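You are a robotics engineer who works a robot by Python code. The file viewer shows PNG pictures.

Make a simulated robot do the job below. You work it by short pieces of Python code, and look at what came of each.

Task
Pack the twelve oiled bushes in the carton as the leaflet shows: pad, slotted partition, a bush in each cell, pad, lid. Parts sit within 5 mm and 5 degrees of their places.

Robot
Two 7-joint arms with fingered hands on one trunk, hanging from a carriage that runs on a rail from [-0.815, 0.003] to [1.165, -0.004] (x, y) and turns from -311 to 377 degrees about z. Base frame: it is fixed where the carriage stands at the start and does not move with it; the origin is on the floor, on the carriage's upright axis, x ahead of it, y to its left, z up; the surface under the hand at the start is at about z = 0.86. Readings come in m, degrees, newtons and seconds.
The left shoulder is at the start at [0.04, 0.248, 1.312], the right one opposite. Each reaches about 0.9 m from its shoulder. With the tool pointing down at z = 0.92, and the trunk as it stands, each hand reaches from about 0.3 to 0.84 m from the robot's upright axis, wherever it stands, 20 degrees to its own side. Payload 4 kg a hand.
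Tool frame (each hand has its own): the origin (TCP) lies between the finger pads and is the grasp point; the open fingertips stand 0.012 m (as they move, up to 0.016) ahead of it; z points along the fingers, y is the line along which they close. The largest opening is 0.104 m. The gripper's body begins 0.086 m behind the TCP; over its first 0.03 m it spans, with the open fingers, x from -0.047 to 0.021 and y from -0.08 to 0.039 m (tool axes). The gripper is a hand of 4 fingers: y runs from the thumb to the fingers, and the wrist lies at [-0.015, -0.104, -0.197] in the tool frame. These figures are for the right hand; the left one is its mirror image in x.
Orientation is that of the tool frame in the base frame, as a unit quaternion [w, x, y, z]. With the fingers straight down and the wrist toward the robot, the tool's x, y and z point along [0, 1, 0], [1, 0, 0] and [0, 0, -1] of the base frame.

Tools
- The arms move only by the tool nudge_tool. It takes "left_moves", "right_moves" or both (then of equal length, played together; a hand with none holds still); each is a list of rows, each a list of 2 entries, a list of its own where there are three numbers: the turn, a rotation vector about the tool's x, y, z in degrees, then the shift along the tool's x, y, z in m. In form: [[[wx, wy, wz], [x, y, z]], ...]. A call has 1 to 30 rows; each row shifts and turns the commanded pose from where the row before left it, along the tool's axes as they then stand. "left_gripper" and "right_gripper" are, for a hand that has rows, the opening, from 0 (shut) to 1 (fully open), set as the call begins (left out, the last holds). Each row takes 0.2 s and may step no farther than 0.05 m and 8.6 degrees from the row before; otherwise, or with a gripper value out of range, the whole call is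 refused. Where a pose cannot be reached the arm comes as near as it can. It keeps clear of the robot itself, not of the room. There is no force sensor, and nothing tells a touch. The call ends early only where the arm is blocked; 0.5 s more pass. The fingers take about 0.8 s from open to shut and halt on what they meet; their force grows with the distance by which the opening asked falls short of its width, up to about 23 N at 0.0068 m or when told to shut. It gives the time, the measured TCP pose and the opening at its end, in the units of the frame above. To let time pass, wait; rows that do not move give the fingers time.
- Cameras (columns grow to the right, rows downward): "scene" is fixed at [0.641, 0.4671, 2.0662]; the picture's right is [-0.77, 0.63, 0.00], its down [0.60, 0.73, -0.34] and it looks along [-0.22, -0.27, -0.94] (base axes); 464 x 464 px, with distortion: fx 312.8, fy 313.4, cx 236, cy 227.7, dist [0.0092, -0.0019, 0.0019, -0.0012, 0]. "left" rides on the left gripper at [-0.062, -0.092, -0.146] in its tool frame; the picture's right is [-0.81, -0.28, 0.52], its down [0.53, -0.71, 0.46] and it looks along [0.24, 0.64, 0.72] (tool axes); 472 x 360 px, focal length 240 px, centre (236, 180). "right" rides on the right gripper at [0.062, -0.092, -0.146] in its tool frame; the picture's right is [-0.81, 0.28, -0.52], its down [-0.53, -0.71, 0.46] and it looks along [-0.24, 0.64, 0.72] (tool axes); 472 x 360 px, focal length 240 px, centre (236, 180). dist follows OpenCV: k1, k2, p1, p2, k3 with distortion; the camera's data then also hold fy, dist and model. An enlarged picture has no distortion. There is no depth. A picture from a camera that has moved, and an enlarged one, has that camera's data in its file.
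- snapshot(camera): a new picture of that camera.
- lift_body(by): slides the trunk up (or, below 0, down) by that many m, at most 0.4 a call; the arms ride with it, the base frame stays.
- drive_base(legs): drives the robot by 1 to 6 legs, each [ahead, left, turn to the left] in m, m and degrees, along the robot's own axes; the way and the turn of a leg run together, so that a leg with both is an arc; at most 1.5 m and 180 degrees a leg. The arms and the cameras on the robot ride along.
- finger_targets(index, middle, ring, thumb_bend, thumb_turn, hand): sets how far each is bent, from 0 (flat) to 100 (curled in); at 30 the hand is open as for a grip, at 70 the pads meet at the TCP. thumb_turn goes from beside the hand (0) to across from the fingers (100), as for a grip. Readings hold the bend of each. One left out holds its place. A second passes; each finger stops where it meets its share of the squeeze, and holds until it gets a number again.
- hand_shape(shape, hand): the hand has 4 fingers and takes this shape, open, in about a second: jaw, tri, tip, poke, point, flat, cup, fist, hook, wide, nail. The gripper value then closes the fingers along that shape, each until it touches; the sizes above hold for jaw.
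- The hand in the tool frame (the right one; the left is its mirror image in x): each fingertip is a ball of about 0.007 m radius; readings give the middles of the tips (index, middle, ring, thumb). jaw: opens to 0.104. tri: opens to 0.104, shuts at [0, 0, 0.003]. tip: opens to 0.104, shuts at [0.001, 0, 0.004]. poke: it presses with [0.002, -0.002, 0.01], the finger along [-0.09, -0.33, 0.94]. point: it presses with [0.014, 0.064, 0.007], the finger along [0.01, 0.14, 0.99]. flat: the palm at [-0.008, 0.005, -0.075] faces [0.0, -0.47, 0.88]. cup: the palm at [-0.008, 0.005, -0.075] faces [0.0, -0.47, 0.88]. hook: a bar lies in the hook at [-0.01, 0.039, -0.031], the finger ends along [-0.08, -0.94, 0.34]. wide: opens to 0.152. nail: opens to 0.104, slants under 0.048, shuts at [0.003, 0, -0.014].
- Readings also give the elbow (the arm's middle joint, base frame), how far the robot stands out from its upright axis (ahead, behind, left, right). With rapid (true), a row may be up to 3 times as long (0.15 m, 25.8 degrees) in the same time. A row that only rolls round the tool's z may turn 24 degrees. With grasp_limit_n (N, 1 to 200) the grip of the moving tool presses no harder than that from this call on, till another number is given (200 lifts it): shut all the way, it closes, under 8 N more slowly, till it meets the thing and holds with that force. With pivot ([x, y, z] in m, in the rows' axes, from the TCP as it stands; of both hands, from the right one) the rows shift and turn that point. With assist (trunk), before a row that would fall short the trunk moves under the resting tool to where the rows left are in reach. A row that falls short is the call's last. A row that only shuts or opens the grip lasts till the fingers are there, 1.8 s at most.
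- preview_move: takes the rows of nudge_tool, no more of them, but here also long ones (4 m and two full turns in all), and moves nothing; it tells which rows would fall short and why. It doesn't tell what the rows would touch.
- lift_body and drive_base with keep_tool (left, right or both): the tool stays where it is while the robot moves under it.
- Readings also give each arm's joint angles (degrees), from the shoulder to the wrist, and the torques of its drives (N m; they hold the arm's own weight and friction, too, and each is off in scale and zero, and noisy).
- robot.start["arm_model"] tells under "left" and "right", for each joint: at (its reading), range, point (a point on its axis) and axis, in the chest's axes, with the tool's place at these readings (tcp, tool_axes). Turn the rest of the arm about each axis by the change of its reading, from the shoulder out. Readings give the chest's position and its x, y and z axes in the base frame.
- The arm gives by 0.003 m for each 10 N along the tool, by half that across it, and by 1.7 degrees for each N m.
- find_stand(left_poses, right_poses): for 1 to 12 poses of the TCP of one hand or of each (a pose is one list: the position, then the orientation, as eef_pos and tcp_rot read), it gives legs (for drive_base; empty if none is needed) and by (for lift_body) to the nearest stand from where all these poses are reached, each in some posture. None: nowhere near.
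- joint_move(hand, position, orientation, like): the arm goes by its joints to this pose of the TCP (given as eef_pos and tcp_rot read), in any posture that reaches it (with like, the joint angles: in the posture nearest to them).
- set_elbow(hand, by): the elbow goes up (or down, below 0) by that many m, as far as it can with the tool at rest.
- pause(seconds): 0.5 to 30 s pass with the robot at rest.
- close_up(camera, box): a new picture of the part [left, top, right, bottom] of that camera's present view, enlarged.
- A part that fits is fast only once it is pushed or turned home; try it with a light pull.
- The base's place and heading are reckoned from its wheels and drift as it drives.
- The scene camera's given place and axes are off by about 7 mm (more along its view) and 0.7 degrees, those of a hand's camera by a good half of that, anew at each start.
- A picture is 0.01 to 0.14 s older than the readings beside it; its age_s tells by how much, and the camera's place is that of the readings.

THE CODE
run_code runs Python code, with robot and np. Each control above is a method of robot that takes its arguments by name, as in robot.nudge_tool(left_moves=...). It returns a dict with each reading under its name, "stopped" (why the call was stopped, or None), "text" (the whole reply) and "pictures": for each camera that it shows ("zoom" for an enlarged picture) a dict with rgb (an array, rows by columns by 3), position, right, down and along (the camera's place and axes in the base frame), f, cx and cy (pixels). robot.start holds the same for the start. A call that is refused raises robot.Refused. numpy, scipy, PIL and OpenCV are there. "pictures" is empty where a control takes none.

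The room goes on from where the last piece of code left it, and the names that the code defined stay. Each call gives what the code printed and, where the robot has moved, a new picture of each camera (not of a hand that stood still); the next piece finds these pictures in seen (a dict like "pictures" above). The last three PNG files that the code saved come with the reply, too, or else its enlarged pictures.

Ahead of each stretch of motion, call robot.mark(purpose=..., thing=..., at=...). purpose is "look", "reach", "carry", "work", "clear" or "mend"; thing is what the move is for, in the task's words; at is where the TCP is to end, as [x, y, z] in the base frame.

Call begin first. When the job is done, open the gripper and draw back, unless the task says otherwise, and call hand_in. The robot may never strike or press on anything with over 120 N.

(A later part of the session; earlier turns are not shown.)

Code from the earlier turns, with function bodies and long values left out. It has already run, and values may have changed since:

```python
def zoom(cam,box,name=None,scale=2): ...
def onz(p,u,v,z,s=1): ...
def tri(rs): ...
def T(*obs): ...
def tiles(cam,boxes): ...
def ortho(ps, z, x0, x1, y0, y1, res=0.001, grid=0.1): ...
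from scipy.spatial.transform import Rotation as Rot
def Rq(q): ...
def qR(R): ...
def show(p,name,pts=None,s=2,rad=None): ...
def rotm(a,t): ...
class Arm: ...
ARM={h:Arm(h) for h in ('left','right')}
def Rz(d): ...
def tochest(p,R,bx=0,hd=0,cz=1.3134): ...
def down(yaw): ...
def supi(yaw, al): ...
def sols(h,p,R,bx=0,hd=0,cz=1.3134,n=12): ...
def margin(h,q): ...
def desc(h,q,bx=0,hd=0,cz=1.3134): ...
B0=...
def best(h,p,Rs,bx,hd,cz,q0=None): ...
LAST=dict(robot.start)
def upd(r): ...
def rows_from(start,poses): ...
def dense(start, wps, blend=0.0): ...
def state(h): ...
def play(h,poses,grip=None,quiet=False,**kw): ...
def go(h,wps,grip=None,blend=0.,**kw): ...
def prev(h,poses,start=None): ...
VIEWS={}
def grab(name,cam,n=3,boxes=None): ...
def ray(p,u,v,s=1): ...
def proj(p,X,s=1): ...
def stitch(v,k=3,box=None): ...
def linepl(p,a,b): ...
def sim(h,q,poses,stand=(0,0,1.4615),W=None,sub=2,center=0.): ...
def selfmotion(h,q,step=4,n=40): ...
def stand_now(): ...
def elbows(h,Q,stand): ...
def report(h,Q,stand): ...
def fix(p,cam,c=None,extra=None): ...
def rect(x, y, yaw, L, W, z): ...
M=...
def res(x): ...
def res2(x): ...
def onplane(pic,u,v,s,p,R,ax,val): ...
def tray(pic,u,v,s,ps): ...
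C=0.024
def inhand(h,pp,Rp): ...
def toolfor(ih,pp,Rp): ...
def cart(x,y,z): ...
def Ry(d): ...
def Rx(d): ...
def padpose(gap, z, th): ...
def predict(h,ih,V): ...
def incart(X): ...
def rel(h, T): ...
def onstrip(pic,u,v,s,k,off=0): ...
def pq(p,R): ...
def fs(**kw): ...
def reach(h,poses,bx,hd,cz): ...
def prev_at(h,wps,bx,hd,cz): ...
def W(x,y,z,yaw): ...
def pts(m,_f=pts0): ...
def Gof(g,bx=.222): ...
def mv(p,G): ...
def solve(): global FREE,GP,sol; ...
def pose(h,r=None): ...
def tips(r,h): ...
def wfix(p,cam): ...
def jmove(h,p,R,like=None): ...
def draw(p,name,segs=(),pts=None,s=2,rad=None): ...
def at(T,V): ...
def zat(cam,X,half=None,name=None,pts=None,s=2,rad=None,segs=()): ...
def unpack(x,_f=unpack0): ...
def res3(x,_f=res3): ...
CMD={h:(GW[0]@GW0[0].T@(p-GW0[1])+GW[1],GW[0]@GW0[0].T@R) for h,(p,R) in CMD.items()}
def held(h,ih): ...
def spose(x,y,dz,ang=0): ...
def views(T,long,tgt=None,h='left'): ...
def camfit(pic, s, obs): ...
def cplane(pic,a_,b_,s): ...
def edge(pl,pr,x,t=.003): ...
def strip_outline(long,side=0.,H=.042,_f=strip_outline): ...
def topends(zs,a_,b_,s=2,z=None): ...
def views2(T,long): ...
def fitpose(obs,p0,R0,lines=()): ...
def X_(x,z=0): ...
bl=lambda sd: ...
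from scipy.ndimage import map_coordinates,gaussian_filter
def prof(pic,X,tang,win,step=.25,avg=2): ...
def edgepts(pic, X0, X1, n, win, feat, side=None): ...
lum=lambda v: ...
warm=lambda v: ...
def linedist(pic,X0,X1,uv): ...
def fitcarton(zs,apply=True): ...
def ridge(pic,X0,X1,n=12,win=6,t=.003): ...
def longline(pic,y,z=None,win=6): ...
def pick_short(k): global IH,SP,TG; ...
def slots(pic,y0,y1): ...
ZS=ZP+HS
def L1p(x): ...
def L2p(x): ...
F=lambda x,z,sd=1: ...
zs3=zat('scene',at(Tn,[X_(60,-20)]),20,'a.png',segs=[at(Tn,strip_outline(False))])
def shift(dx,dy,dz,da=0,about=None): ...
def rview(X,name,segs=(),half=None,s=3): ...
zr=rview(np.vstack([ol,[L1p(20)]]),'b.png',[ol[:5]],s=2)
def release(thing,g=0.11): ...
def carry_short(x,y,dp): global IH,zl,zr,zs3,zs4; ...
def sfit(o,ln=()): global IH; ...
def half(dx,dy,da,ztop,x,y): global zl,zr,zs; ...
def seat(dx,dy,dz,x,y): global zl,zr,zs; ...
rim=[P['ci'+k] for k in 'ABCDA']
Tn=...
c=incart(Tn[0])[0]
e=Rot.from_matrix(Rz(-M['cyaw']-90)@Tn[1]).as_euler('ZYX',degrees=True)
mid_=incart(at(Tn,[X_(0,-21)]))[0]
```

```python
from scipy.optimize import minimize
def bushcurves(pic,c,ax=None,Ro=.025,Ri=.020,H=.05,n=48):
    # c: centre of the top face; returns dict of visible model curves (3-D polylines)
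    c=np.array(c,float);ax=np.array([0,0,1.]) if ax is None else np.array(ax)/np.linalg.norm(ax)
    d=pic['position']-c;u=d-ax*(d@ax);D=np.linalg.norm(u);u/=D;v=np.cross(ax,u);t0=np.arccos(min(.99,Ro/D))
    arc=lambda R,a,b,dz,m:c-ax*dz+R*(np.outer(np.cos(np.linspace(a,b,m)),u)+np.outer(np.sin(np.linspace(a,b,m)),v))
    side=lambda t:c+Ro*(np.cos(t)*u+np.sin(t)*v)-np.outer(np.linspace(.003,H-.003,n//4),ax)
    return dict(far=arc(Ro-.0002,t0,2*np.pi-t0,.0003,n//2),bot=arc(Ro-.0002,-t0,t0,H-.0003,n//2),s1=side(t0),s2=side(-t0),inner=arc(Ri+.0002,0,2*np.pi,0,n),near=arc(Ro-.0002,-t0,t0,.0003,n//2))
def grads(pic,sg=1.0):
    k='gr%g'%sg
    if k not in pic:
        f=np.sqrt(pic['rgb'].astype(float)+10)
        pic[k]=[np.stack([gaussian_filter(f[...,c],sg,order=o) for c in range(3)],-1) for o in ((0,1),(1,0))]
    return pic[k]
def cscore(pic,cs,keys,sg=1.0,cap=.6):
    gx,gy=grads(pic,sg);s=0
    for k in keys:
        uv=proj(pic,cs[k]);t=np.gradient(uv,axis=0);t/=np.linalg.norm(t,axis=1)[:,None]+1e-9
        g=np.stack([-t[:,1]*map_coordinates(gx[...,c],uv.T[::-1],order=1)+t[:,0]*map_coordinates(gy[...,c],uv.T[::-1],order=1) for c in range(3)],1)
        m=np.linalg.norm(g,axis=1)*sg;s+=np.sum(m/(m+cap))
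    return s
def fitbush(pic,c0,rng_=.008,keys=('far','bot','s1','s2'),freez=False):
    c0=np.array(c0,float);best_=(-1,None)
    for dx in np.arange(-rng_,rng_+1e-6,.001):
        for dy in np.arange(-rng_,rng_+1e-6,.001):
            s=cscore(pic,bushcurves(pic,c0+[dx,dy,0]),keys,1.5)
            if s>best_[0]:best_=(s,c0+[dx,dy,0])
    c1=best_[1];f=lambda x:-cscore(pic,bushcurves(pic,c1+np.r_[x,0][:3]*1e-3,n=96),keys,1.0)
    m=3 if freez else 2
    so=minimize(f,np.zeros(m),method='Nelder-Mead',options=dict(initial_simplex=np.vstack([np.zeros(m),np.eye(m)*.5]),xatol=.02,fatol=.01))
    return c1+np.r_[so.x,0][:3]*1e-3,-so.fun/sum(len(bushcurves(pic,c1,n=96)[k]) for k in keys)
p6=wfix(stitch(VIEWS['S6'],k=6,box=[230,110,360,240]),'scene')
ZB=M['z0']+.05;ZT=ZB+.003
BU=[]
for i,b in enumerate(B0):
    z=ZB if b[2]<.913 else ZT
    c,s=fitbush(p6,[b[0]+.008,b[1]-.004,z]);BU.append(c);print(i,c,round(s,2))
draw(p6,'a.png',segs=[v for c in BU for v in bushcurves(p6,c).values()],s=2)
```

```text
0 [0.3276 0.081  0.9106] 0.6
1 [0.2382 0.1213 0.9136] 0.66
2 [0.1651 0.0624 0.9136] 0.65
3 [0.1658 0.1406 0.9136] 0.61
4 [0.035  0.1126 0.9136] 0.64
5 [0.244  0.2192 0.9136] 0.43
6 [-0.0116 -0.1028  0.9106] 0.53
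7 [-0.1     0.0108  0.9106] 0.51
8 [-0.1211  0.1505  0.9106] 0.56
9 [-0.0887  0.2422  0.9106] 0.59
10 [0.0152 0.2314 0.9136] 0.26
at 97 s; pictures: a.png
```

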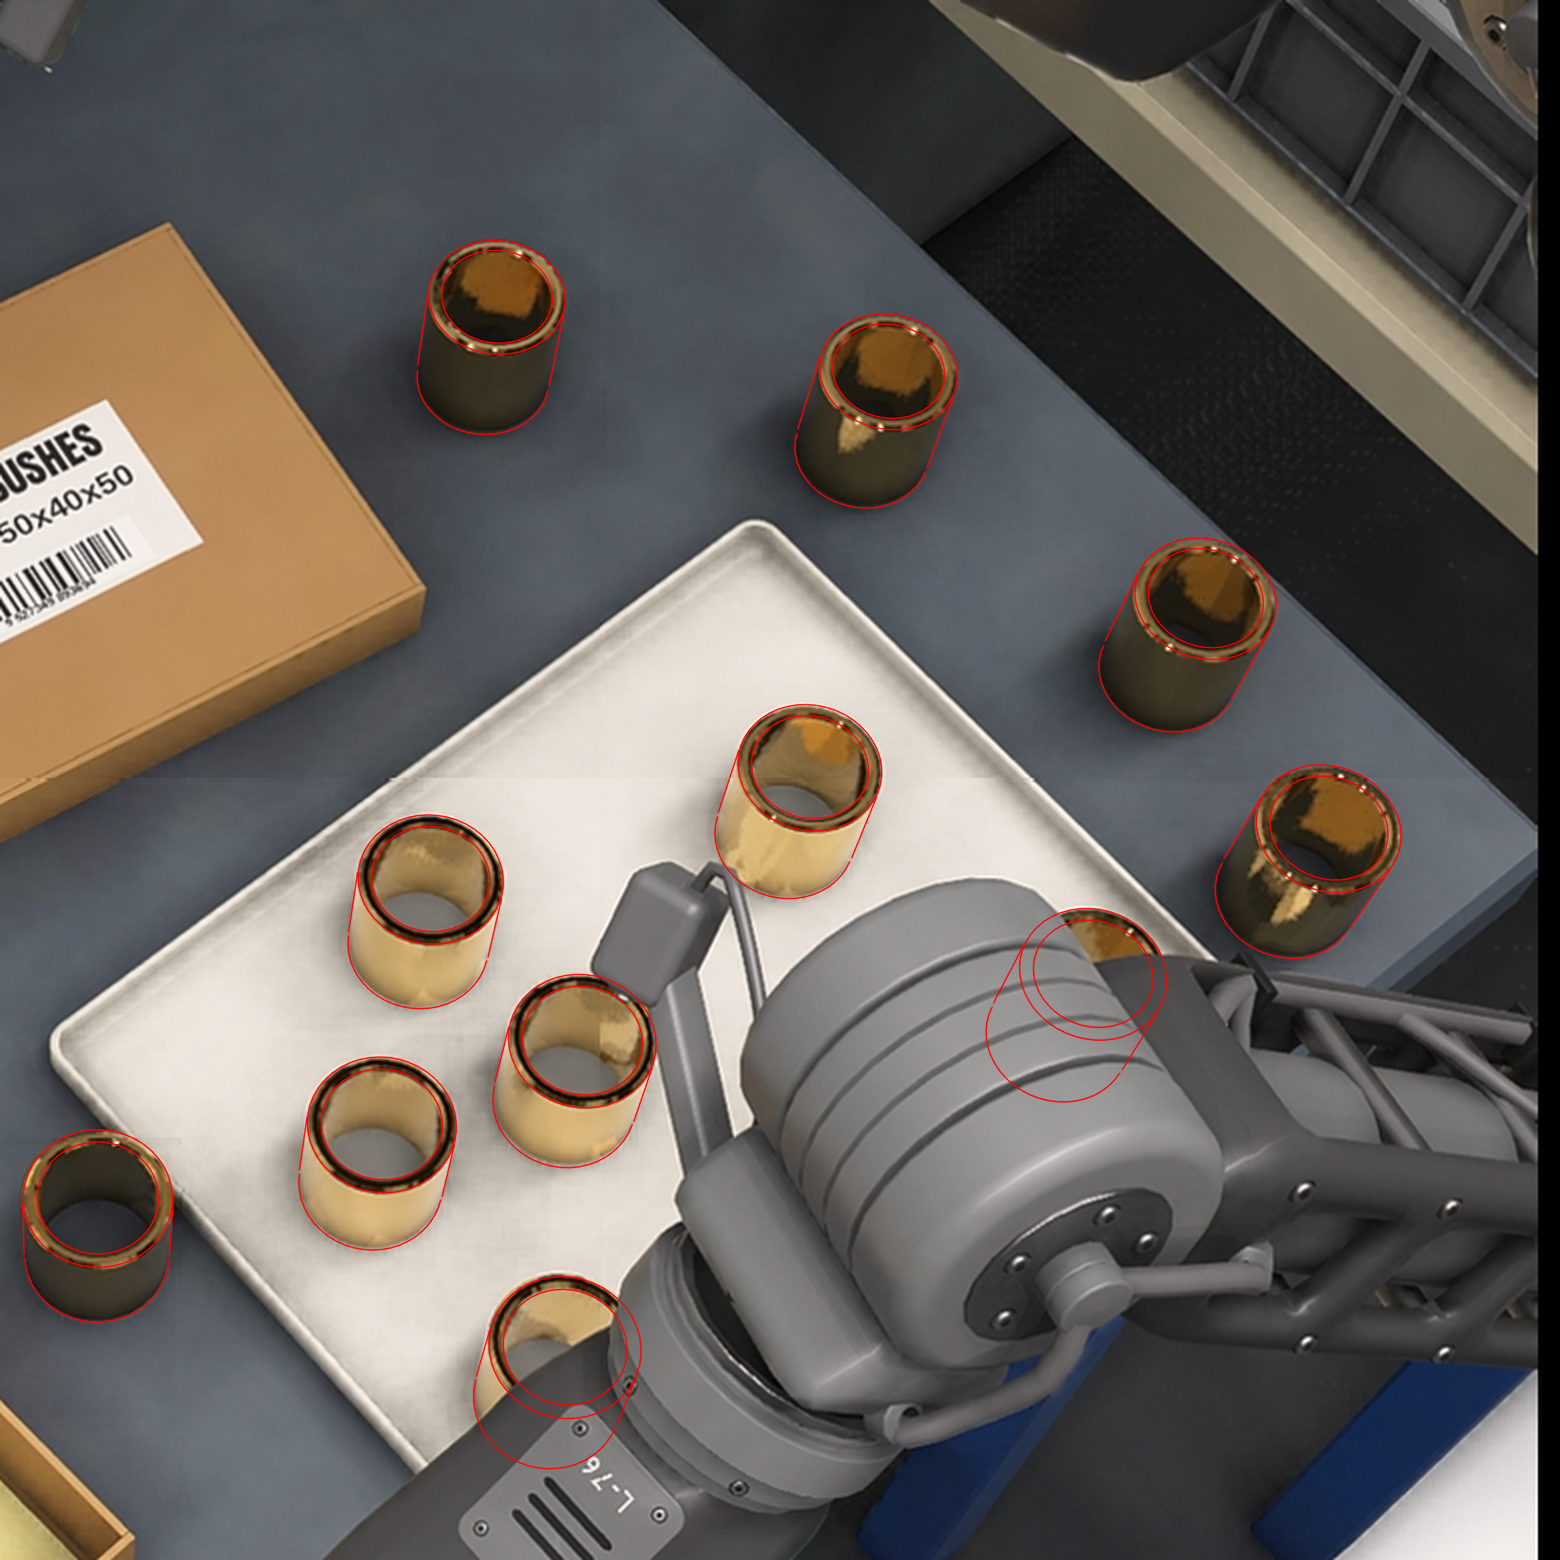

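```python
BU.append(np.array([.13,.23,ZT]))
CELL=[(x,y) for x in (.0855,.0285,-.0285,-.0855) for y in (-.057,0,.057)]
qL=np.array(LAST['left_joint angles'])
a=ARM['left']
def table(bx,cz,pts_,yaws):
    for p in pts_:
        row=[]
        for yw in yaws:
            pc,Rc=tochest(p,down(yw),bx,0,cz);q,e=a.ik(pc,Rc,[-10,25,-30,110,-20,-60,40],iters=60,center=.3)
            row.append('%3d'%margin('left',q) if e<1e-3 else '  -')
        print(np.round(p[:2],2),' '.join(row))
yaws=[-135,-110,-86,-60,-41,-20,4,25,49,70,94]
for bx,cz in [(0,1.46),(-.08,1.46),(0,1.53)]:
    print('stand',bx,cz,'      ',yaws)
    table(bx,cz,[b+[0,0,.04] for b in BU],yaws);print(' cells');table(bx,cz,[cart(x,y,.93) for x,y in [CELL[0],CELL[2],CELL[9],CELL[11]]],yaws)
z=zoom('scene',[300,0,464,200],'a.png')
```

```text
stand 0 1.46        [-135, -110, -86, -60, -41, -20, 4, 25, 49, 70, 94]
[0.33 0.08]  43  40  32  26  23  22  24  28  21  13   4
[0.24 0.12]  30  25  19  15  13  12  14  17  22  18   9
[0.17 0.06]  24  18  14  12  11  13  17  21  23  16   8
[0.17 0.14]  20  16  12   9   8   8  10  13  17  20  12
[0.03 0.11]  11   8   7   8  10  12  15  18  18  13   9
[0.24 0.22]  30  26  22  16  13  11  10  11  14  18  14
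[-0.01 -0.1 ]  31  26  25  28  32  36  29  21  12   6   2
[-0.1   0.01]  17  16  18  22  27  32  25  19  14  10   6
[-0.12  0.15]  10  11  15  19  23  26  26  19  14   8   2
[-0.09  0.24]   9  12  15  18  20  22  23  22  16  11   2
[0.02 0.23]   9   9  10  10  11  12  12  12  13  12   3
[0.13 0.23]  17  15  12  10   8   7   7   8   9  11  14
 cells
[0.6  0.05]   -   -  28  38  39  36  32  26  18   5   -
[0.6  0.17]   -   -  38  49  51  47  41  36  28  21  13
[0.43 0.04]  39  49  53  47  43  42  37  28  19  12   4
[0.43 0.16]  37  49  52  43  38  35  35  37  27  18   9
stand -0.08 1.46        [-135, -110, -86, -60, -41, -20, 4, 25, 49, 70, 94]
[0.33 0.08]  39  51  46  38  34  32  33  31  20  13   4
[0.24 0.12]  43  36  30  23  20  19  20  23  25  16   7
[0.17 0.06]  34  28  22  17  16  16  19  23  23  13   5
[0.17 0.14]  31  25  20  15  13  12  13  16  21  19  10
[0.03 0.11]  16  12   9   8   8   9  12  15  19  18  12
[0.24 0.22]  41  38  32  25  21  18  17  18  22  22  12
[-0.01 -0.1 ]  34  28  25  26  28  34  28  19  10   3   -
[-0.1   0.01]  17  14  14  16  20  24  30  22  16  12   9
[-0.12  0.15]   8   8   9  12  14  17  20  22  16  11   4
[-0.09  0.24]   9  10  11  12  13  14  15  15  14  13   3
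[0.02 0.23]  14  12  11   9   8   8   8   8  10  11   9
[0.13 0.23]  26  22  18  14  11   9   8   9  12  15  16
 cells
[0.6  0.05]   -   -   -   -  21  26  22  12   -   -   -
[0.6  0.17]   -   -   -   -  36  39  35  30  21   -   -
[0.43 0.04]  26  38  44  47  45  41  35  28  20  14   8
[0.43 0.16]  30  42  56  59  53  48  45  37  28  20  11
stand 0 1.53        [-135, -110, -86, -60, -41, -20, 4, 25, 49, 70, 94]
[0.33 0.08]  47  52  45  39  36  35  37  35  24  16   9
[0.24 0.12]  42  37  32  28  26  25  27  30  32  21  12
[0.17 0.06]  36  31  27  25  25  26  29  33  28  19  11
[0.17 0.14]  33  29  26  23  22  22  24  26  29  25  17
[0.03 0.11]  24  22  21  22  23  25  28  31  23  18  15
[0.24 0.22]  42  38  34  29  26  24  24  25  27  29  18
[-0.01 -0.1 ]  38  39  38  40  40  35  27  19  11   4   2
[-0.1   0.01]  30  29  31  35  38  34  29  24  18  15   9
[-0.12  0.15]  23  25  28  32  35  34  29  24  17  11   5
[-0.09  0.24]  23  25   2  31  33  35  32  27  20  13   3
[0.02 0.23]  22  23  23  24  24  25  25  26  24  16   7
[0.13 0.23]  29  27  25  23  22  21  21  22  23  19  19
 cells
[0.6  0.05]   -   -   -  27  32  31  27  20   -   -   -
[0.6  0.17]   -   -   -  38  45  43  38  33  25  16   -
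[0.43 0.04]  34  42  48  50  47  42  36  29  21  14   8
[0.43 0.16]  39  51  61  56  51  48  47  39  29  22  14
at 97 s; pictures: a.png
```

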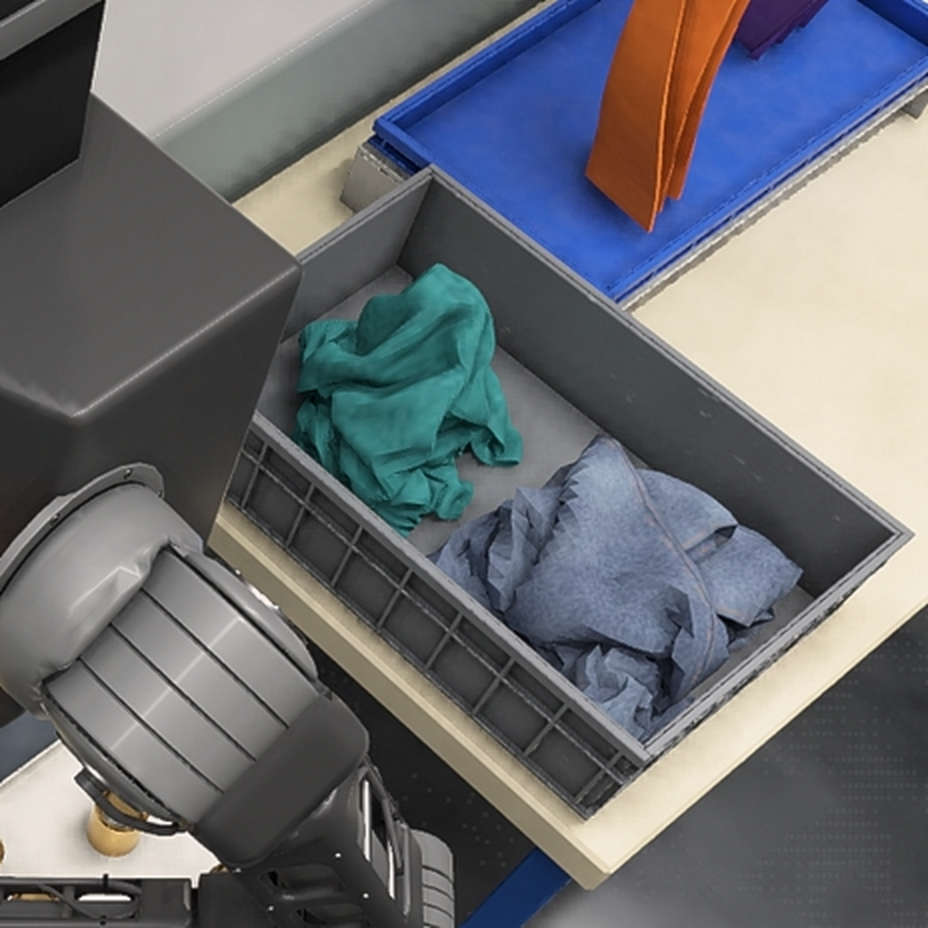

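```python
zc=wfix(z,'scene') if 'position' in z else None
for zt in (0.95,1.0,1.05):
    A_=[onz(zc,u,v,zt,2) for u,v in [(648,758),(912,535),(432,167)]];print(zt,np.round(A_,3).tolist(),np.linalg.norm(A_[0]-A_[1]),np.linalg.norm(A_[1]-A_[2]))
    o,d=ray(zc,585,820,2);t=((A_[0]-o)[:2]@d[:2])/(d[:2]@d[:2]);print('  foot',o+d*t)
def cycles(order,cells,stand,yp,yc,q0,p0):
    q=np.array(q0,float);cur=p0
    for bi,(x,y) in zip(order,cells):
        b=BU[bi];Rp=down(yp(bi));Rc=down(yc);c=cart(x,y,0)
        w=[([b[0],b[1],.97],Rp,.045),([b[0],b[1],.917],Rp,.02),([b[0],b[1],.995],Rp,.03),([c[0],c[1],.99],Rc,.045),([c[0],c[1],.935],Rc,.02),([c[0],c[1],.97],Rc,.03)]
        ps=dense(cur,w);Q=sim('left',q,ps,stand,center=C);q=Q[-1];cur=ps[-1];E=elbows('left',Q,stand)
        print(bi,(x,y),len(ps),report('left',Q,stand),'min x %.2f'%E[:,0].min())
p0=(CMD['left'][0]+[-.22,0,.095],CMD['left'][1])
q0=sim('left',qL,dense(CMD['left'],[(CMD['left'][0]+[0,0,.025],None,.01)]),stand_now(),center=C)[-1]
order=[1,0,2,3,5,11,4,10,6,7,8,9]
cells=[(x,y) for x in (.0285,-.0285,.0855,-.0855) for y in (-.057,0,.057)]
cycles(order,cells,(0.003,0,1.53),lambda i:4,4,q0,p0)
```

```text
0.95 [[-0.335, 0.38, 0.95], [-0.712, 0.379, 0.95], [-0.714, -0.226, 0.95]] 0.37740715895840626 0.6049466146824362
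  foot [-0.3344  0.3783  0.8386]
1.0 [[-0.29, 0.383, 1.0], [-0.65, 0.383, 1.0], [-0.652, -0.195, 1.0]] 0.3603398285746494 0.5775893600775803
  foot [-0.29    0.3819  0.8936]
1.05 [[-0.246, 0.387, 1.05], [-0.589, 0.386, 1.05], [-0.591, -0.164, 1.05]] 0.3432724981908926 0.5502321054727245
  foot [-0.2456  0.3854  0.9487]
1 (0.0285, -0.057) 18 min elbow y 0.237 z 1.206, min margin 20 at 6 [-34  23 -36 124 -34 -60  56]; end [ 14   2 -35  76 -16 -58  45] elbow [0.15 0.24 1.22] min x -0.12
0 (0.0285, 0) 19 min elbow y 0.261 z 1.207, min margin 28 at 0 [  7   5 -36  85 -17 -60  46]; end [ 12  11 -35  81  -9 -57  44] elbow [0.14 0.29 1.22] min x -0.03
2 (0.0285, 0.057) 27 min elbow y 0.301 z 1.211, min margin 22 at 14 [-33  24 -48 122 -44 -65  66]; end [ 11  19 -34  85  -3 -55  43] elbow [0.13 0.34 1.23] min x -0.13
3 (-0.0285, -0.057) 26 min elbow y 0.260 z 1.207, min margin 17 at 13 [-45  33 -40 127 -45 -57  71]; end [  7   6 -39  86 -18 -61  49] elbow [0.11 0.26 1.21] min x -0.14
5 (-0.0285, 0) 22 min elbow y 0.294 z 1.209, min margin 16 at 11 [-41  41 -26 128 -25 -52  64]; end [  5  15 -37  92 -12 -60  48] elbow [0.1  0.31 1.21] min x -0.10
11 (-0.0285, 0.057) 26 min elbow y 0.335 z 1.216, min margin 6 at 13 [-60  45 -25 131 -46 -47  82]; end [  3  23 -35  96  -6 -58  47] elbow [0.09 0.36 1.23] min x -0.15
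4 (0.0855, -0.057) 32 min elbow y 0.224 z 1.209, min margin 12 at 14 [-54  35 -51 121 -69 -60  91]; end [ 25   0 -36  62 -11 -53  45] elbow [0.2  0.23 1.25] min x -0.18
10 (0.0855, 0) 37 min elbow y 0.258 z 1.212, min margin 0 at 13 [-66  49 -37 121 -72 -51 108]; end [ 24  10 -39  68  -3 -53  46] elbow [0.19 0.29 1.24] min x -0.17
6 (0.0855, 0.057) 39 min elbow y 0.233 z 1.209, min margin 26 at 16 [-32   3 -77  80 -71 -76 101]; end [ 21  16 -35  73   1 -52  41] elbow [0.18 0.32 1.24] min x -0.15
7 (-0.0855, -0.057) 37 min elbow y 0.275 z 1.206, min margin 15 at 20 [-51  22 -73 100 -85 -75 104]; end [  0   9 -41  95 -22 -64  53] elbow [0.06 0.28 1.21] min x -0.20
8 (-0.0855, 0) 35 min elbow y 0.298 z 1.208, min margin 6 at 12 [-60  39 -62 105 -88 -68 118]; end [  0  20 -42 100 -15 -63  55] elbow [0.06 0.34 1.22] min x -0.18
9 (-0.0855, 0.057) 33 min elbow y 0.360 z 1.224, min margin 1 at 10 [-65  51 -46 116 -80 -58 118]; end [ -1  30 -42 104  -9 -60  57] elbow [0.06 0.39 1.24] min x -0.15
at 97 s; pictures: none, as the robot has not moved
```

```python
def cyc(bi,yp,stand,q,cur,c,yc=4):
    b=BU[bi];Rp=down(yp);Rc=down(yc)
    w=[([b[0],b[1],.97],Rp,.045),([b[0],b[1],.917],Rp,.03),([b[0],b[1],.995],Rp,.04),([c[0],c[1],.99],Rc,.045)]
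    ps=dense(cur,w);Q=sim('left',q,ps,stand,center=C);return Q,ps
qc=np.array([10,15,-37,85,-10,-58,46.]);cur=(cart(0,0,.97),down(4))
for st in [(0.003,0,1.53),(-.05,0,1.53),(0.003,0,1.58)]:
    q1=sim('left',qc,[cur]*3,st,center=C)[-1];print(st,np.round(q1))
    yl=[-70,-45,-20,4,25,45]
    for bi in range(12):
        out=[]
        for yp in yl:
            Q,ps=cyc(bi,yp,st,q1,cur,cart(0,0,0));out.append('%3d/%3d'%(min(margin('left',q) for q in Q),np.abs(np.diff(Q,axis=0)).max(1).sum()))
        print('%2d'%bi,np.round(BU[bi][:2],2),' '.join(out))
```

```text
(0.003, 0, 1.53) [  9.  14. -37.  87. -10. -59.  47.]
 0 [0.33 0.08]  33/137  28/ 78  29/ 62  30/ 61  33/ 68  25/ 90
 1 [0.24 0.12]  22/124  20/ 90  19/ 88  20/ 92  23/ 94  27/ 98
 2 [0.17 0.06]  18/107  17/ 93  18/107  22/114  26/115  26/124
 3 [0.17 0.14]  16/122  14/110  14/121  16/124  18/122  21/124
 4 [0.03 0.11]  13/123  14/150  13/166  12/163  12/158  12/162
 5 [0.24 0.22]  24/169  20/116  18/104  17/108  18/106  21/104
 6 [-0.01 -0.1 ]  25/121  26/124  29/143  25/152  17/164  10/181
 7 [-0.1   0.01]  17/146  18/180  16/188  15/185  13/189  12/200
 8 [-0.12  0.15]   0/209   2/229   3/220   3/208   2/206   1/211
 9 [-0.09  0.24]   0/275   0/257   0/236   0/222   0/219   0/222
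10 [0.02 0.23]   1/180   0/216   0/204   0/188   0/183   1/181
11 [0.13 0.23]  16/144  11/155   4/160   5/157   8/151  10/147
(-0.05, 0, 1.53) [ 17.  10. -37.  76.  -7. -56.  45.]
 0 [0.33 0.08]  36/149  35/ 84  34/ 69  34/ 66  31/ 67  23/ 91
 1 [0.24 0.12]  28/134  24/ 96  23/ 95  24/ 97  27/ 96  30/ 96
 2 [0.17 0.06]  22/115  19/103  20/112  23/117  27/116  25/119
 3 [0.17 0.14]  20/131  17/118  16/126  17/129  20/126  23/123
 4 [0.03 0.11]  13/134  13/151  15/167  17/166  17/160  18/161
 5 [0.24 0.22]  29/182  25/118  22/106  21/111  23/108  25/104
 6 [-0.01 -0.1 ]  26/128  28/126  31/144  25/150  18/158  10/172
 7 [-0.1   0.01]  17/150  19/183  19/193  17/189  16/189  15/196
 8 [-0.12  0.15]   6/193   0/239   3/229   4/215   4/209   3/211
 9 [-0.09  0.24]   0/297   0/270   0/251   0/233   0/226   0/225
10 [0.02 0.23]  15/172   1/212   0/208   0/194   1/187   3/182
11 [0.13 0.23]  19/160  16/152  14/162  13/161  14/155  16/148
(0.003, 0, 1.58) [ 10.  11. -38.  77. -13. -51.  50.]
 0 [0.33 0.08]  36/141  35/ 82  34/ 64  34/ 65  30/ 70  22/ 96
 1 [0.24 0.12]  31/123  29/ 90  28/ 89  30/ 94  32/ 96  29/101
 2 [0.17 0.06]  28/107  26/ 94  28/109  30/117  30/117  26/127
 3 [0.17 0.14]  26/120  24/108  24/120  24/125  24/124  24/126
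 4 [0.03 0.11]  23/121  18/148  13/168  14/164  14/160  14/165
 5 [0.24 0.22]  33/162  30/112  27/101  27/105  28/105  30/103
 6 [-0.01 -0.1 ]  33/120  33/128  29/148  21/156  13/169   6/188
 7 [-0.1   0.01]  25/146  18/186  17/191  16/188  15/193  14/204
 8 [-0.12  0.15]   1/246   4/238   6/222   6/209   5/208   4/212
 9 [-0.09  0.24]   0/1010   0/271   0/248   0/226   0/222   0/221
10 [0.02 0.23]  14/156   0/252   0/214   0/191   1/183   2/179
11 [0.13 0.23]  26/138  19/142  10/153   9/152  11/148  13/145
at 97 s; pictures: none, as the robot has not moved
```

```python
release('short partition strip')
p,R=CMD['left']
go('left',[(p+[0,0,.02],R,.008),(p+[0,0,.04],R,.02)])
zs=zat('scene',np.array(rim),None,'c.png',segs=[rim])
zl=zat('left',np.array(rim),None,'a.png',s=2)
fitcarton(zs);print(longline(zs,.0285),longline(zs,-.0285))
```

```text
left t=99.9 pos [0.4569 0.096  0.9404] err mm [-0.6  1.1 -2.4] deg [ 0.24 -0.09 -0.16] w 0.0128 q [-34.6, 25.1, -38.4, 126.5, -31.6, -57.8, 48.4] elbow [0.1078, 0.3654, 1.1988] chest [0.2233, -0.0015, 1.4616] stopped None
carton [0.5147 0.105  3.7816 0.2279 0.1711] shift mm [-0.38  0.03] n [30, 16, 30, 30] rms 0.03
[(-84, 29.6, 12), (-28, 30.0, 12), (29, 30.4, 12), (85, 30.7, 12)] [None, (-11, -28.6, 2), (28, -28.6, 12), (84, -28.7, 12)]
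at 100 s; pictures: scene, left, c.png, a.png
```

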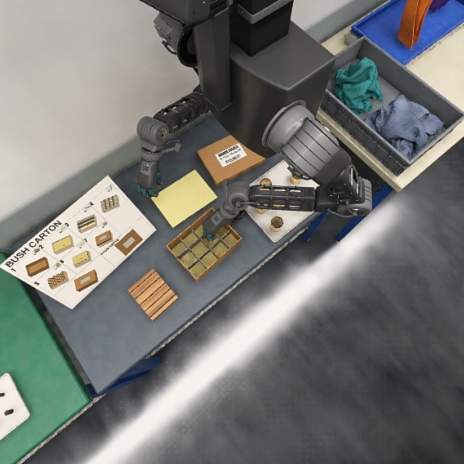

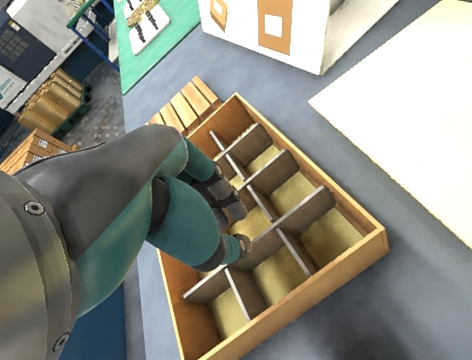

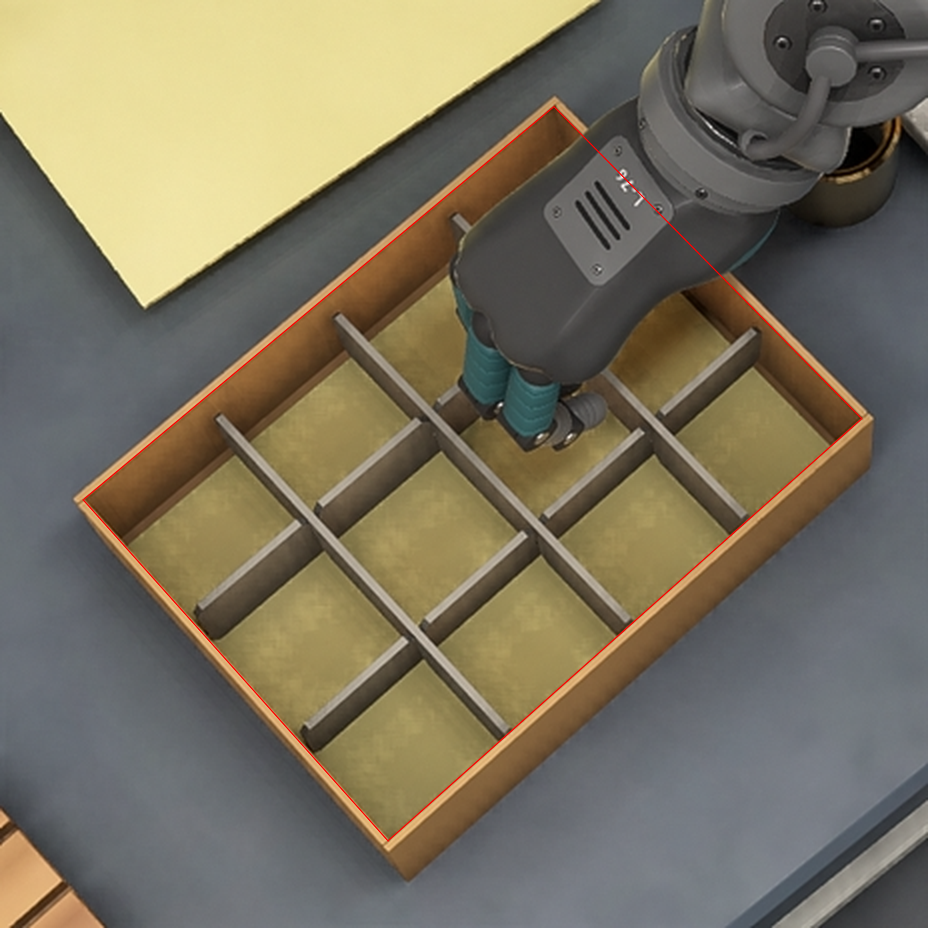

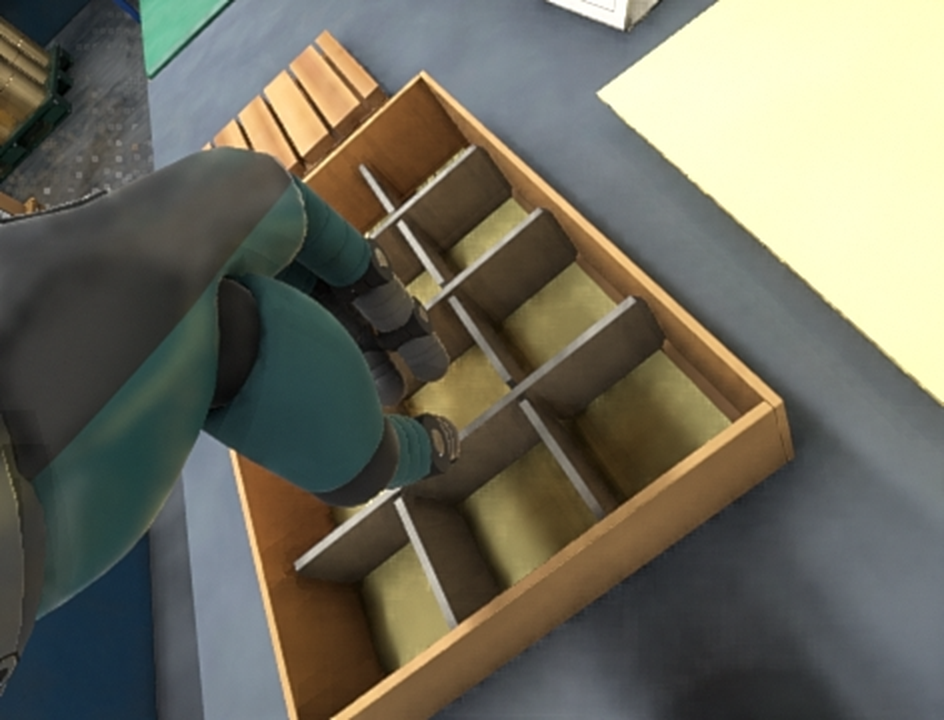

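```python
robot.mark(purpose='reach',thing='oiled bush',at=[.238,.121,.917])
upd(robot.lift_body(by=.075));print(LAST['stopped'],LAST['chest position'])
upd(robot.drive_base(legs=[[-.25,0,0]]));print(LAST['stopped'],LAST['robot x, y, heading'])
upd(robot.hand_shape(shape='tri',hand='left'))
CMD={h:pose(h) for h in('left','right')};S=stand_now();print(S)
state('left');state('right');print(LAST['left_fingertips'],LAST['left_bend'])
P=pts(M); rim=[P['ci'+k] for k in 'ABCDA']
zs=zat('scene',np.array(rim),None,'c.png',segs=[rim]);fitcarton(zs);print(longline(zs,.0295),longline(zs,-.0285))
```

```text
None [0.2234, -0.0011, 1.5364]
None [-0.0249, 0.004, 0.2]
(-0.0252, np.float64(0.16042776338628537), 1.5363)
left t=104.2 pos [0.2091 0.0956 1.016 ] err mm [0. 0. 0.] deg [0. 0. 0.] w 0.1017 q [-34.2, 25.5, -38.9, 126.6, -31.6, -58.1, 49.0] elbow [-0.1342, 0.3677, 1.2733] chest [-0.0252, -0.0005, 1.5363] stopped None
right t=104.2 pos [ 0.2955 -0.1091  1.1355] err mm [0. 0. 0.] deg [0. 0. 0.] w 0.0136 q [-29.0, 5.2, -17.2, 139.6, 3.3, -74.0, -11.5] elbow [-0.1129, -0.2693, 1.24] chest [-0.0252, -0.0005, 1.5363] stopped None
[[-0.0077, 0.0554, 0.0047], [0.0089, 0.0572, 0.0045], [0.0253, -0.0064, -0.0529], [0.0, -0.058, 0.0022]] [32.0, 32.0, 93.0, 31.0, 97.0]
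carton [0.5147 0.105  3.7783 0.2279 0.1711] shift mm [-0.01  0.  ] n [30, 30, 30, 30] rms 0.03
[(-84, 29.6, 12), (-28, 30.0, 12), (29, 30.4, 12), (85, 30.7, 12)] [(-84, -28.4, 12), (-29, -28.5, 12), (28, -28.6, 12), (84, -28.7, 12)]
at 104 s; pictures: scene, right, left, c.png
```

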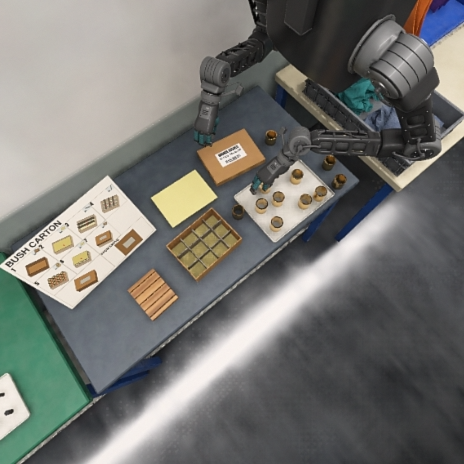

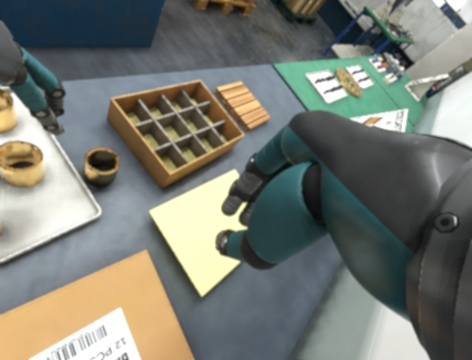

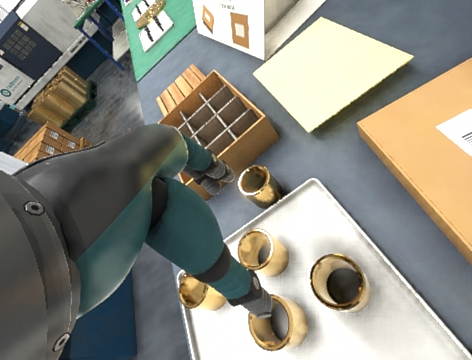

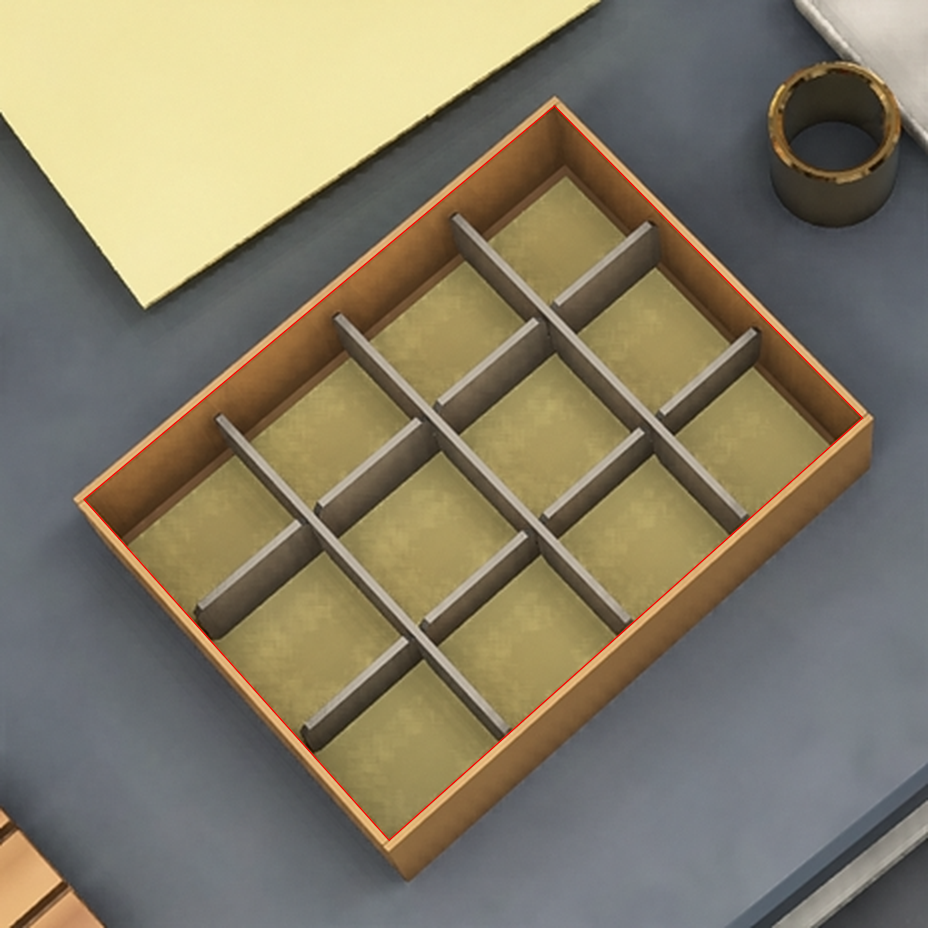

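```python
def shortline(pic,x,win=6):
    o=[]
    for ya,yb in [(-.076,-.035),(-.022,.022),(.037,.070)]:
        q=np.array([incart(onz(pic,*uv,ZS))[0] for uv in ridge(pic,cart(x,ya,ZS),cart(x,yb,ZS),win=win)])
        o.append((round(np.median(q[:,1])*1e3),round(float(np.median(q[:,0])*1e3),1),len(q)) if len(q) else None)
    return o
for x in(.057,0,-.0575):print(shortline(zs,x))
for i in (5,10,11,9,8,1,3):
    zb=zat('scene',np.array([BU[i]+[0,0,-.025]]),half=32)
    c,s=fitbush(zb,BU[i],rng_=.02 if i==11 else .004);print(i,c,np.round((c-BU[i])*1e3,1),round(s,2))
    if i in(5,10,11):BU[i]=c
zb=zat('scene',np.array([[.05,.17,.9]]),half=60)
draw(zb,'b.png',segs=[v for c in BU for v in bushcurves(zb,c).values()],s=2)
zl=zat('left',np.array([BU[i] for i in(0,1,2,3,5)]),half=135)
draw(zl,'a.png',segs=[v for c in [BU[i] for i in(0,1,2,3,5)] for v in bushcurves(zl,c).values()]+[rim],s=2)
for i in (0,1,2):
    c,s=fitbush(zl,BU[i],rng_=.005);print('left',i,c,np.round((c-BU[i])*1e3,1),round(s,2))
# tips in the scene picture
T=tips(LAST,'left');zt=zat('scene',T[[0,1,3]],half=36,name='c.png',pts=T,rad=.007)
```

```text
[(-56, 56.3, 12), (0, 56.3, 12), (53, 56.3, 12)]
[(-56, -1.0, 12), (0, -1.3, 12), (53, -1.7, 12)]
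[(-56, -58.6, 12), (0, -58.5, 12), (53, -58.5, 12)]
5 [0.2434 0.218  0.9136] [-0.6 -1.2  0. ] 0.63
10 [0.0147 0.2314 0.9136] [-0.5 -0.   0. ] 0.6
11 [0.1233 0.2459 0.9136] [-6.7 15.9  0. ] 0.28
9 [-0.0889  0.2421  0.9106] [-0.2 -0.1  0. ] 0.56
8 [-0.1216  0.1502  0.9106] [-0.5 -0.3  0. ] 0.54
1 [0.2382 0.1212 0.9136] [ 0.  -0.1  0. ] 0.65
3 [0.1654 0.1405 0.9136] [-0.3 -0.1  0. ] 0.63
left 0 [0.324  0.0812 0.9106] [-3.6  0.2  0. ] 0.68
left 1 [0.2351 0.1216 0.9136] [-3.1  0.3  0. ] 0.54
left 2 [0.1617 0.0626 0.9136] [-3.4  0.3  0. ] 0.62
at 104 s; pictures: b.png, a.png, c.png
```

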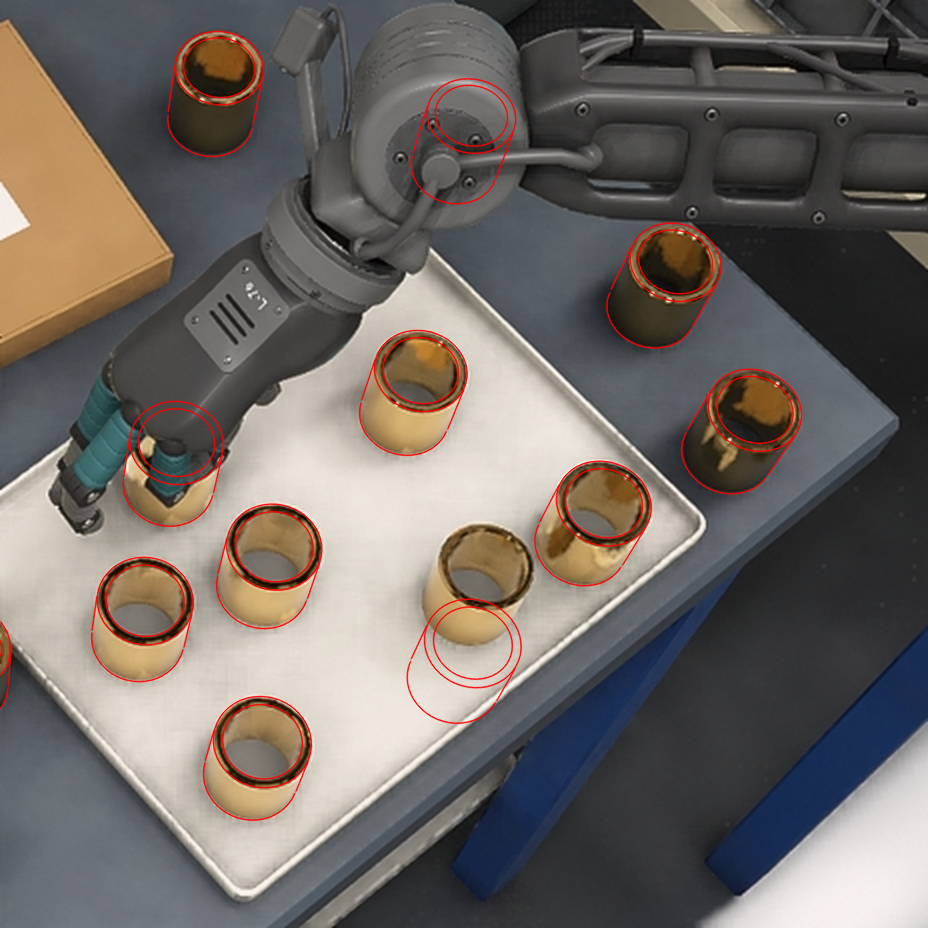

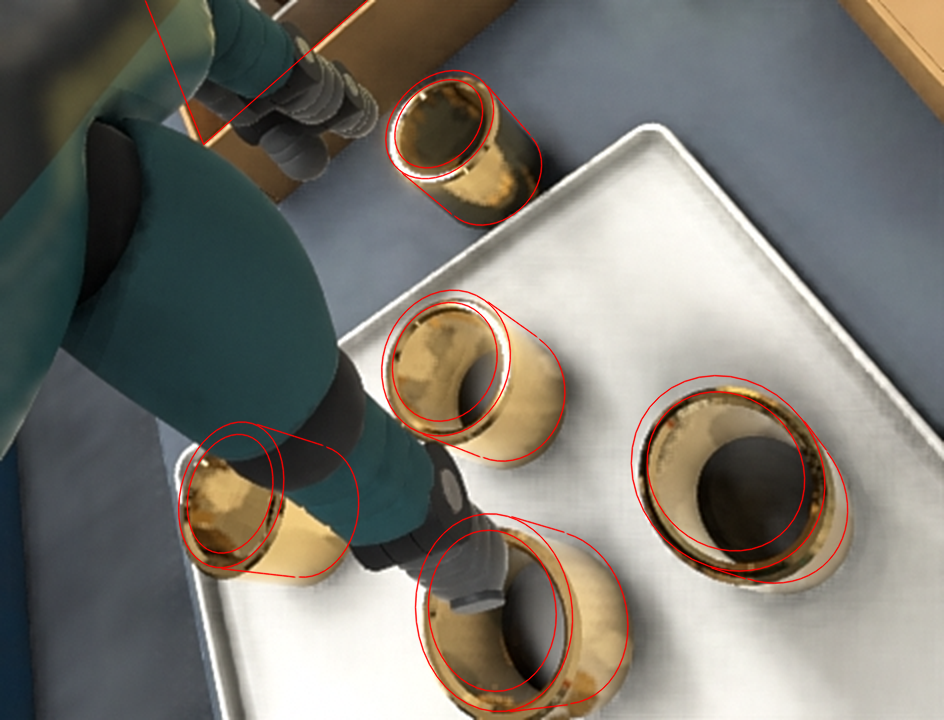

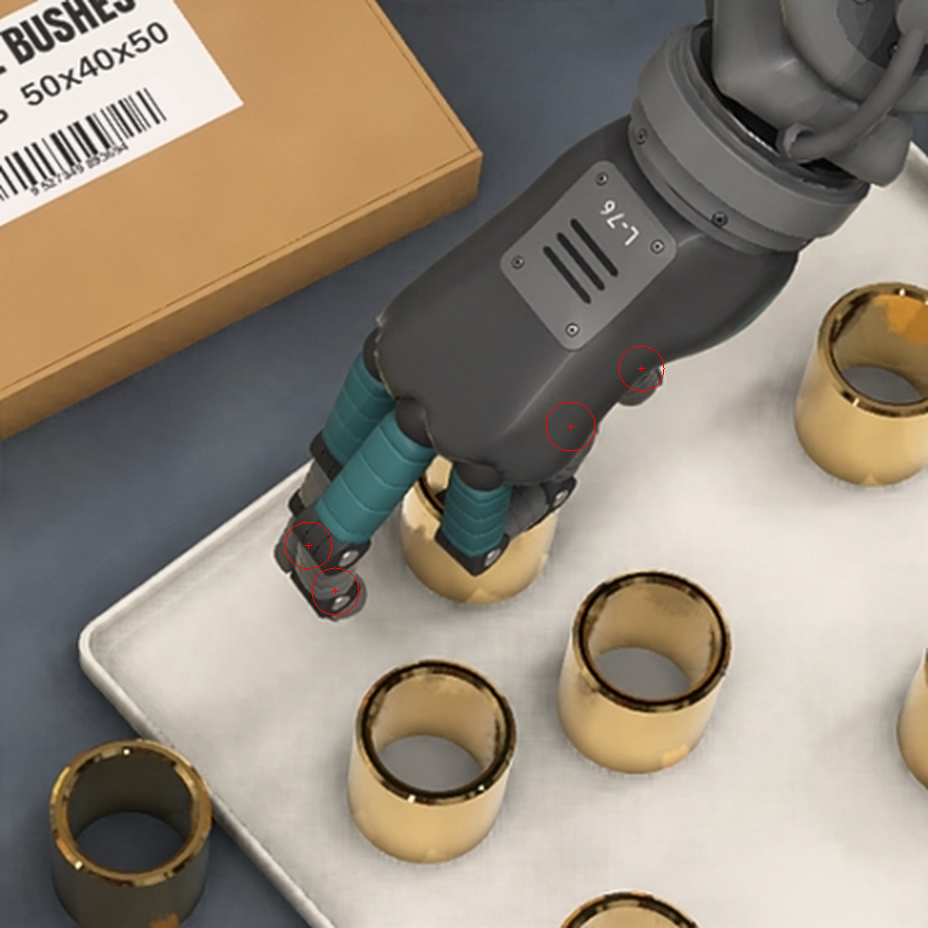

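```python
c0=onz(zb,487,565,ZT,2);BU[11],s=fitbush(zb,c0,rng_=.004);print(BU[11],s)
YAW=3.8
def pickpose(i,yaw,z,off=(.001,-.0005)):
    R=down(yaw);b=BU[i];p=b-R@[off[0],off[1],0];p[2]=z;return p+COR,R
COR=np.array([-.0015,0,0])
robot.mark(purpose='reach',thing='oiled bush',at=pickpose(1,YAW,ZT+.003)[0].tolist())
p,R=pickpose(1,YAW,ZT+.028)
go('left',[(p+[0,0,.015],R,.025),(p,R,.015)],grip=.64,blend=1,grasp_limit_n=200)
print(LAST['left_fingertips'],LAST['left_bend'])
def lookbush(c,extra=(),half=None):
    global zl,zs,zr
    T=tips(LAST,'left')[[0,1,3]];X=np.vstack([T,c+[0,0,-.05]])
    zl=zat('left',np.array([c+[0,0,-.015]]),half=half or 90);draw(zl,'a.png',segs=list(bushcurves(zl,c).values())+list(extra),pts=T,rad=.007,s=2)
    zs=zat('scene',np.array([c+[0,0,-.015]]),half=24);draw(zs,'c.png',segs=list(bushcurves(zs,c).values())+list(extra),pts=T,rad=.007,s=2)
    zr=zat('right',np.array([c+[0,0,-.015]]),half=55);draw(zr,'b.png',segs=list(bushcurves(zr,c).values())+list(extra),pts=T,rad=.007,s=2)
lookbush(BU[1])
```

```text
[0.0876 0.2186 0.9136] 0.6496692271144532
left t=106.5 pos [0.2391 0.1199 0.9416] err mm [ 1.9 -0.4  0. ] deg [ 0.08 -0.08 -0.25] w 0.0671 q [-30.7, 19.5, -34.1, 111.4, -34.5, -51.4, 57.4] elbow [-0.1214, 0.3415, 1.2549] chest [-0.0251, -0.0006, 1.5363] stopped None
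[[-0.0091, 0.0407, 0.0036], [0.0091, 0.0391, 0.0047], [0.0252, -0.0069, -0.0542], [0.0, -0.041, 0.0028]] [44.0, 44.0, 95.0, 45.0, 99.0]
at 106 s; pictures: scene, left, a.png, c.png, b.png
```

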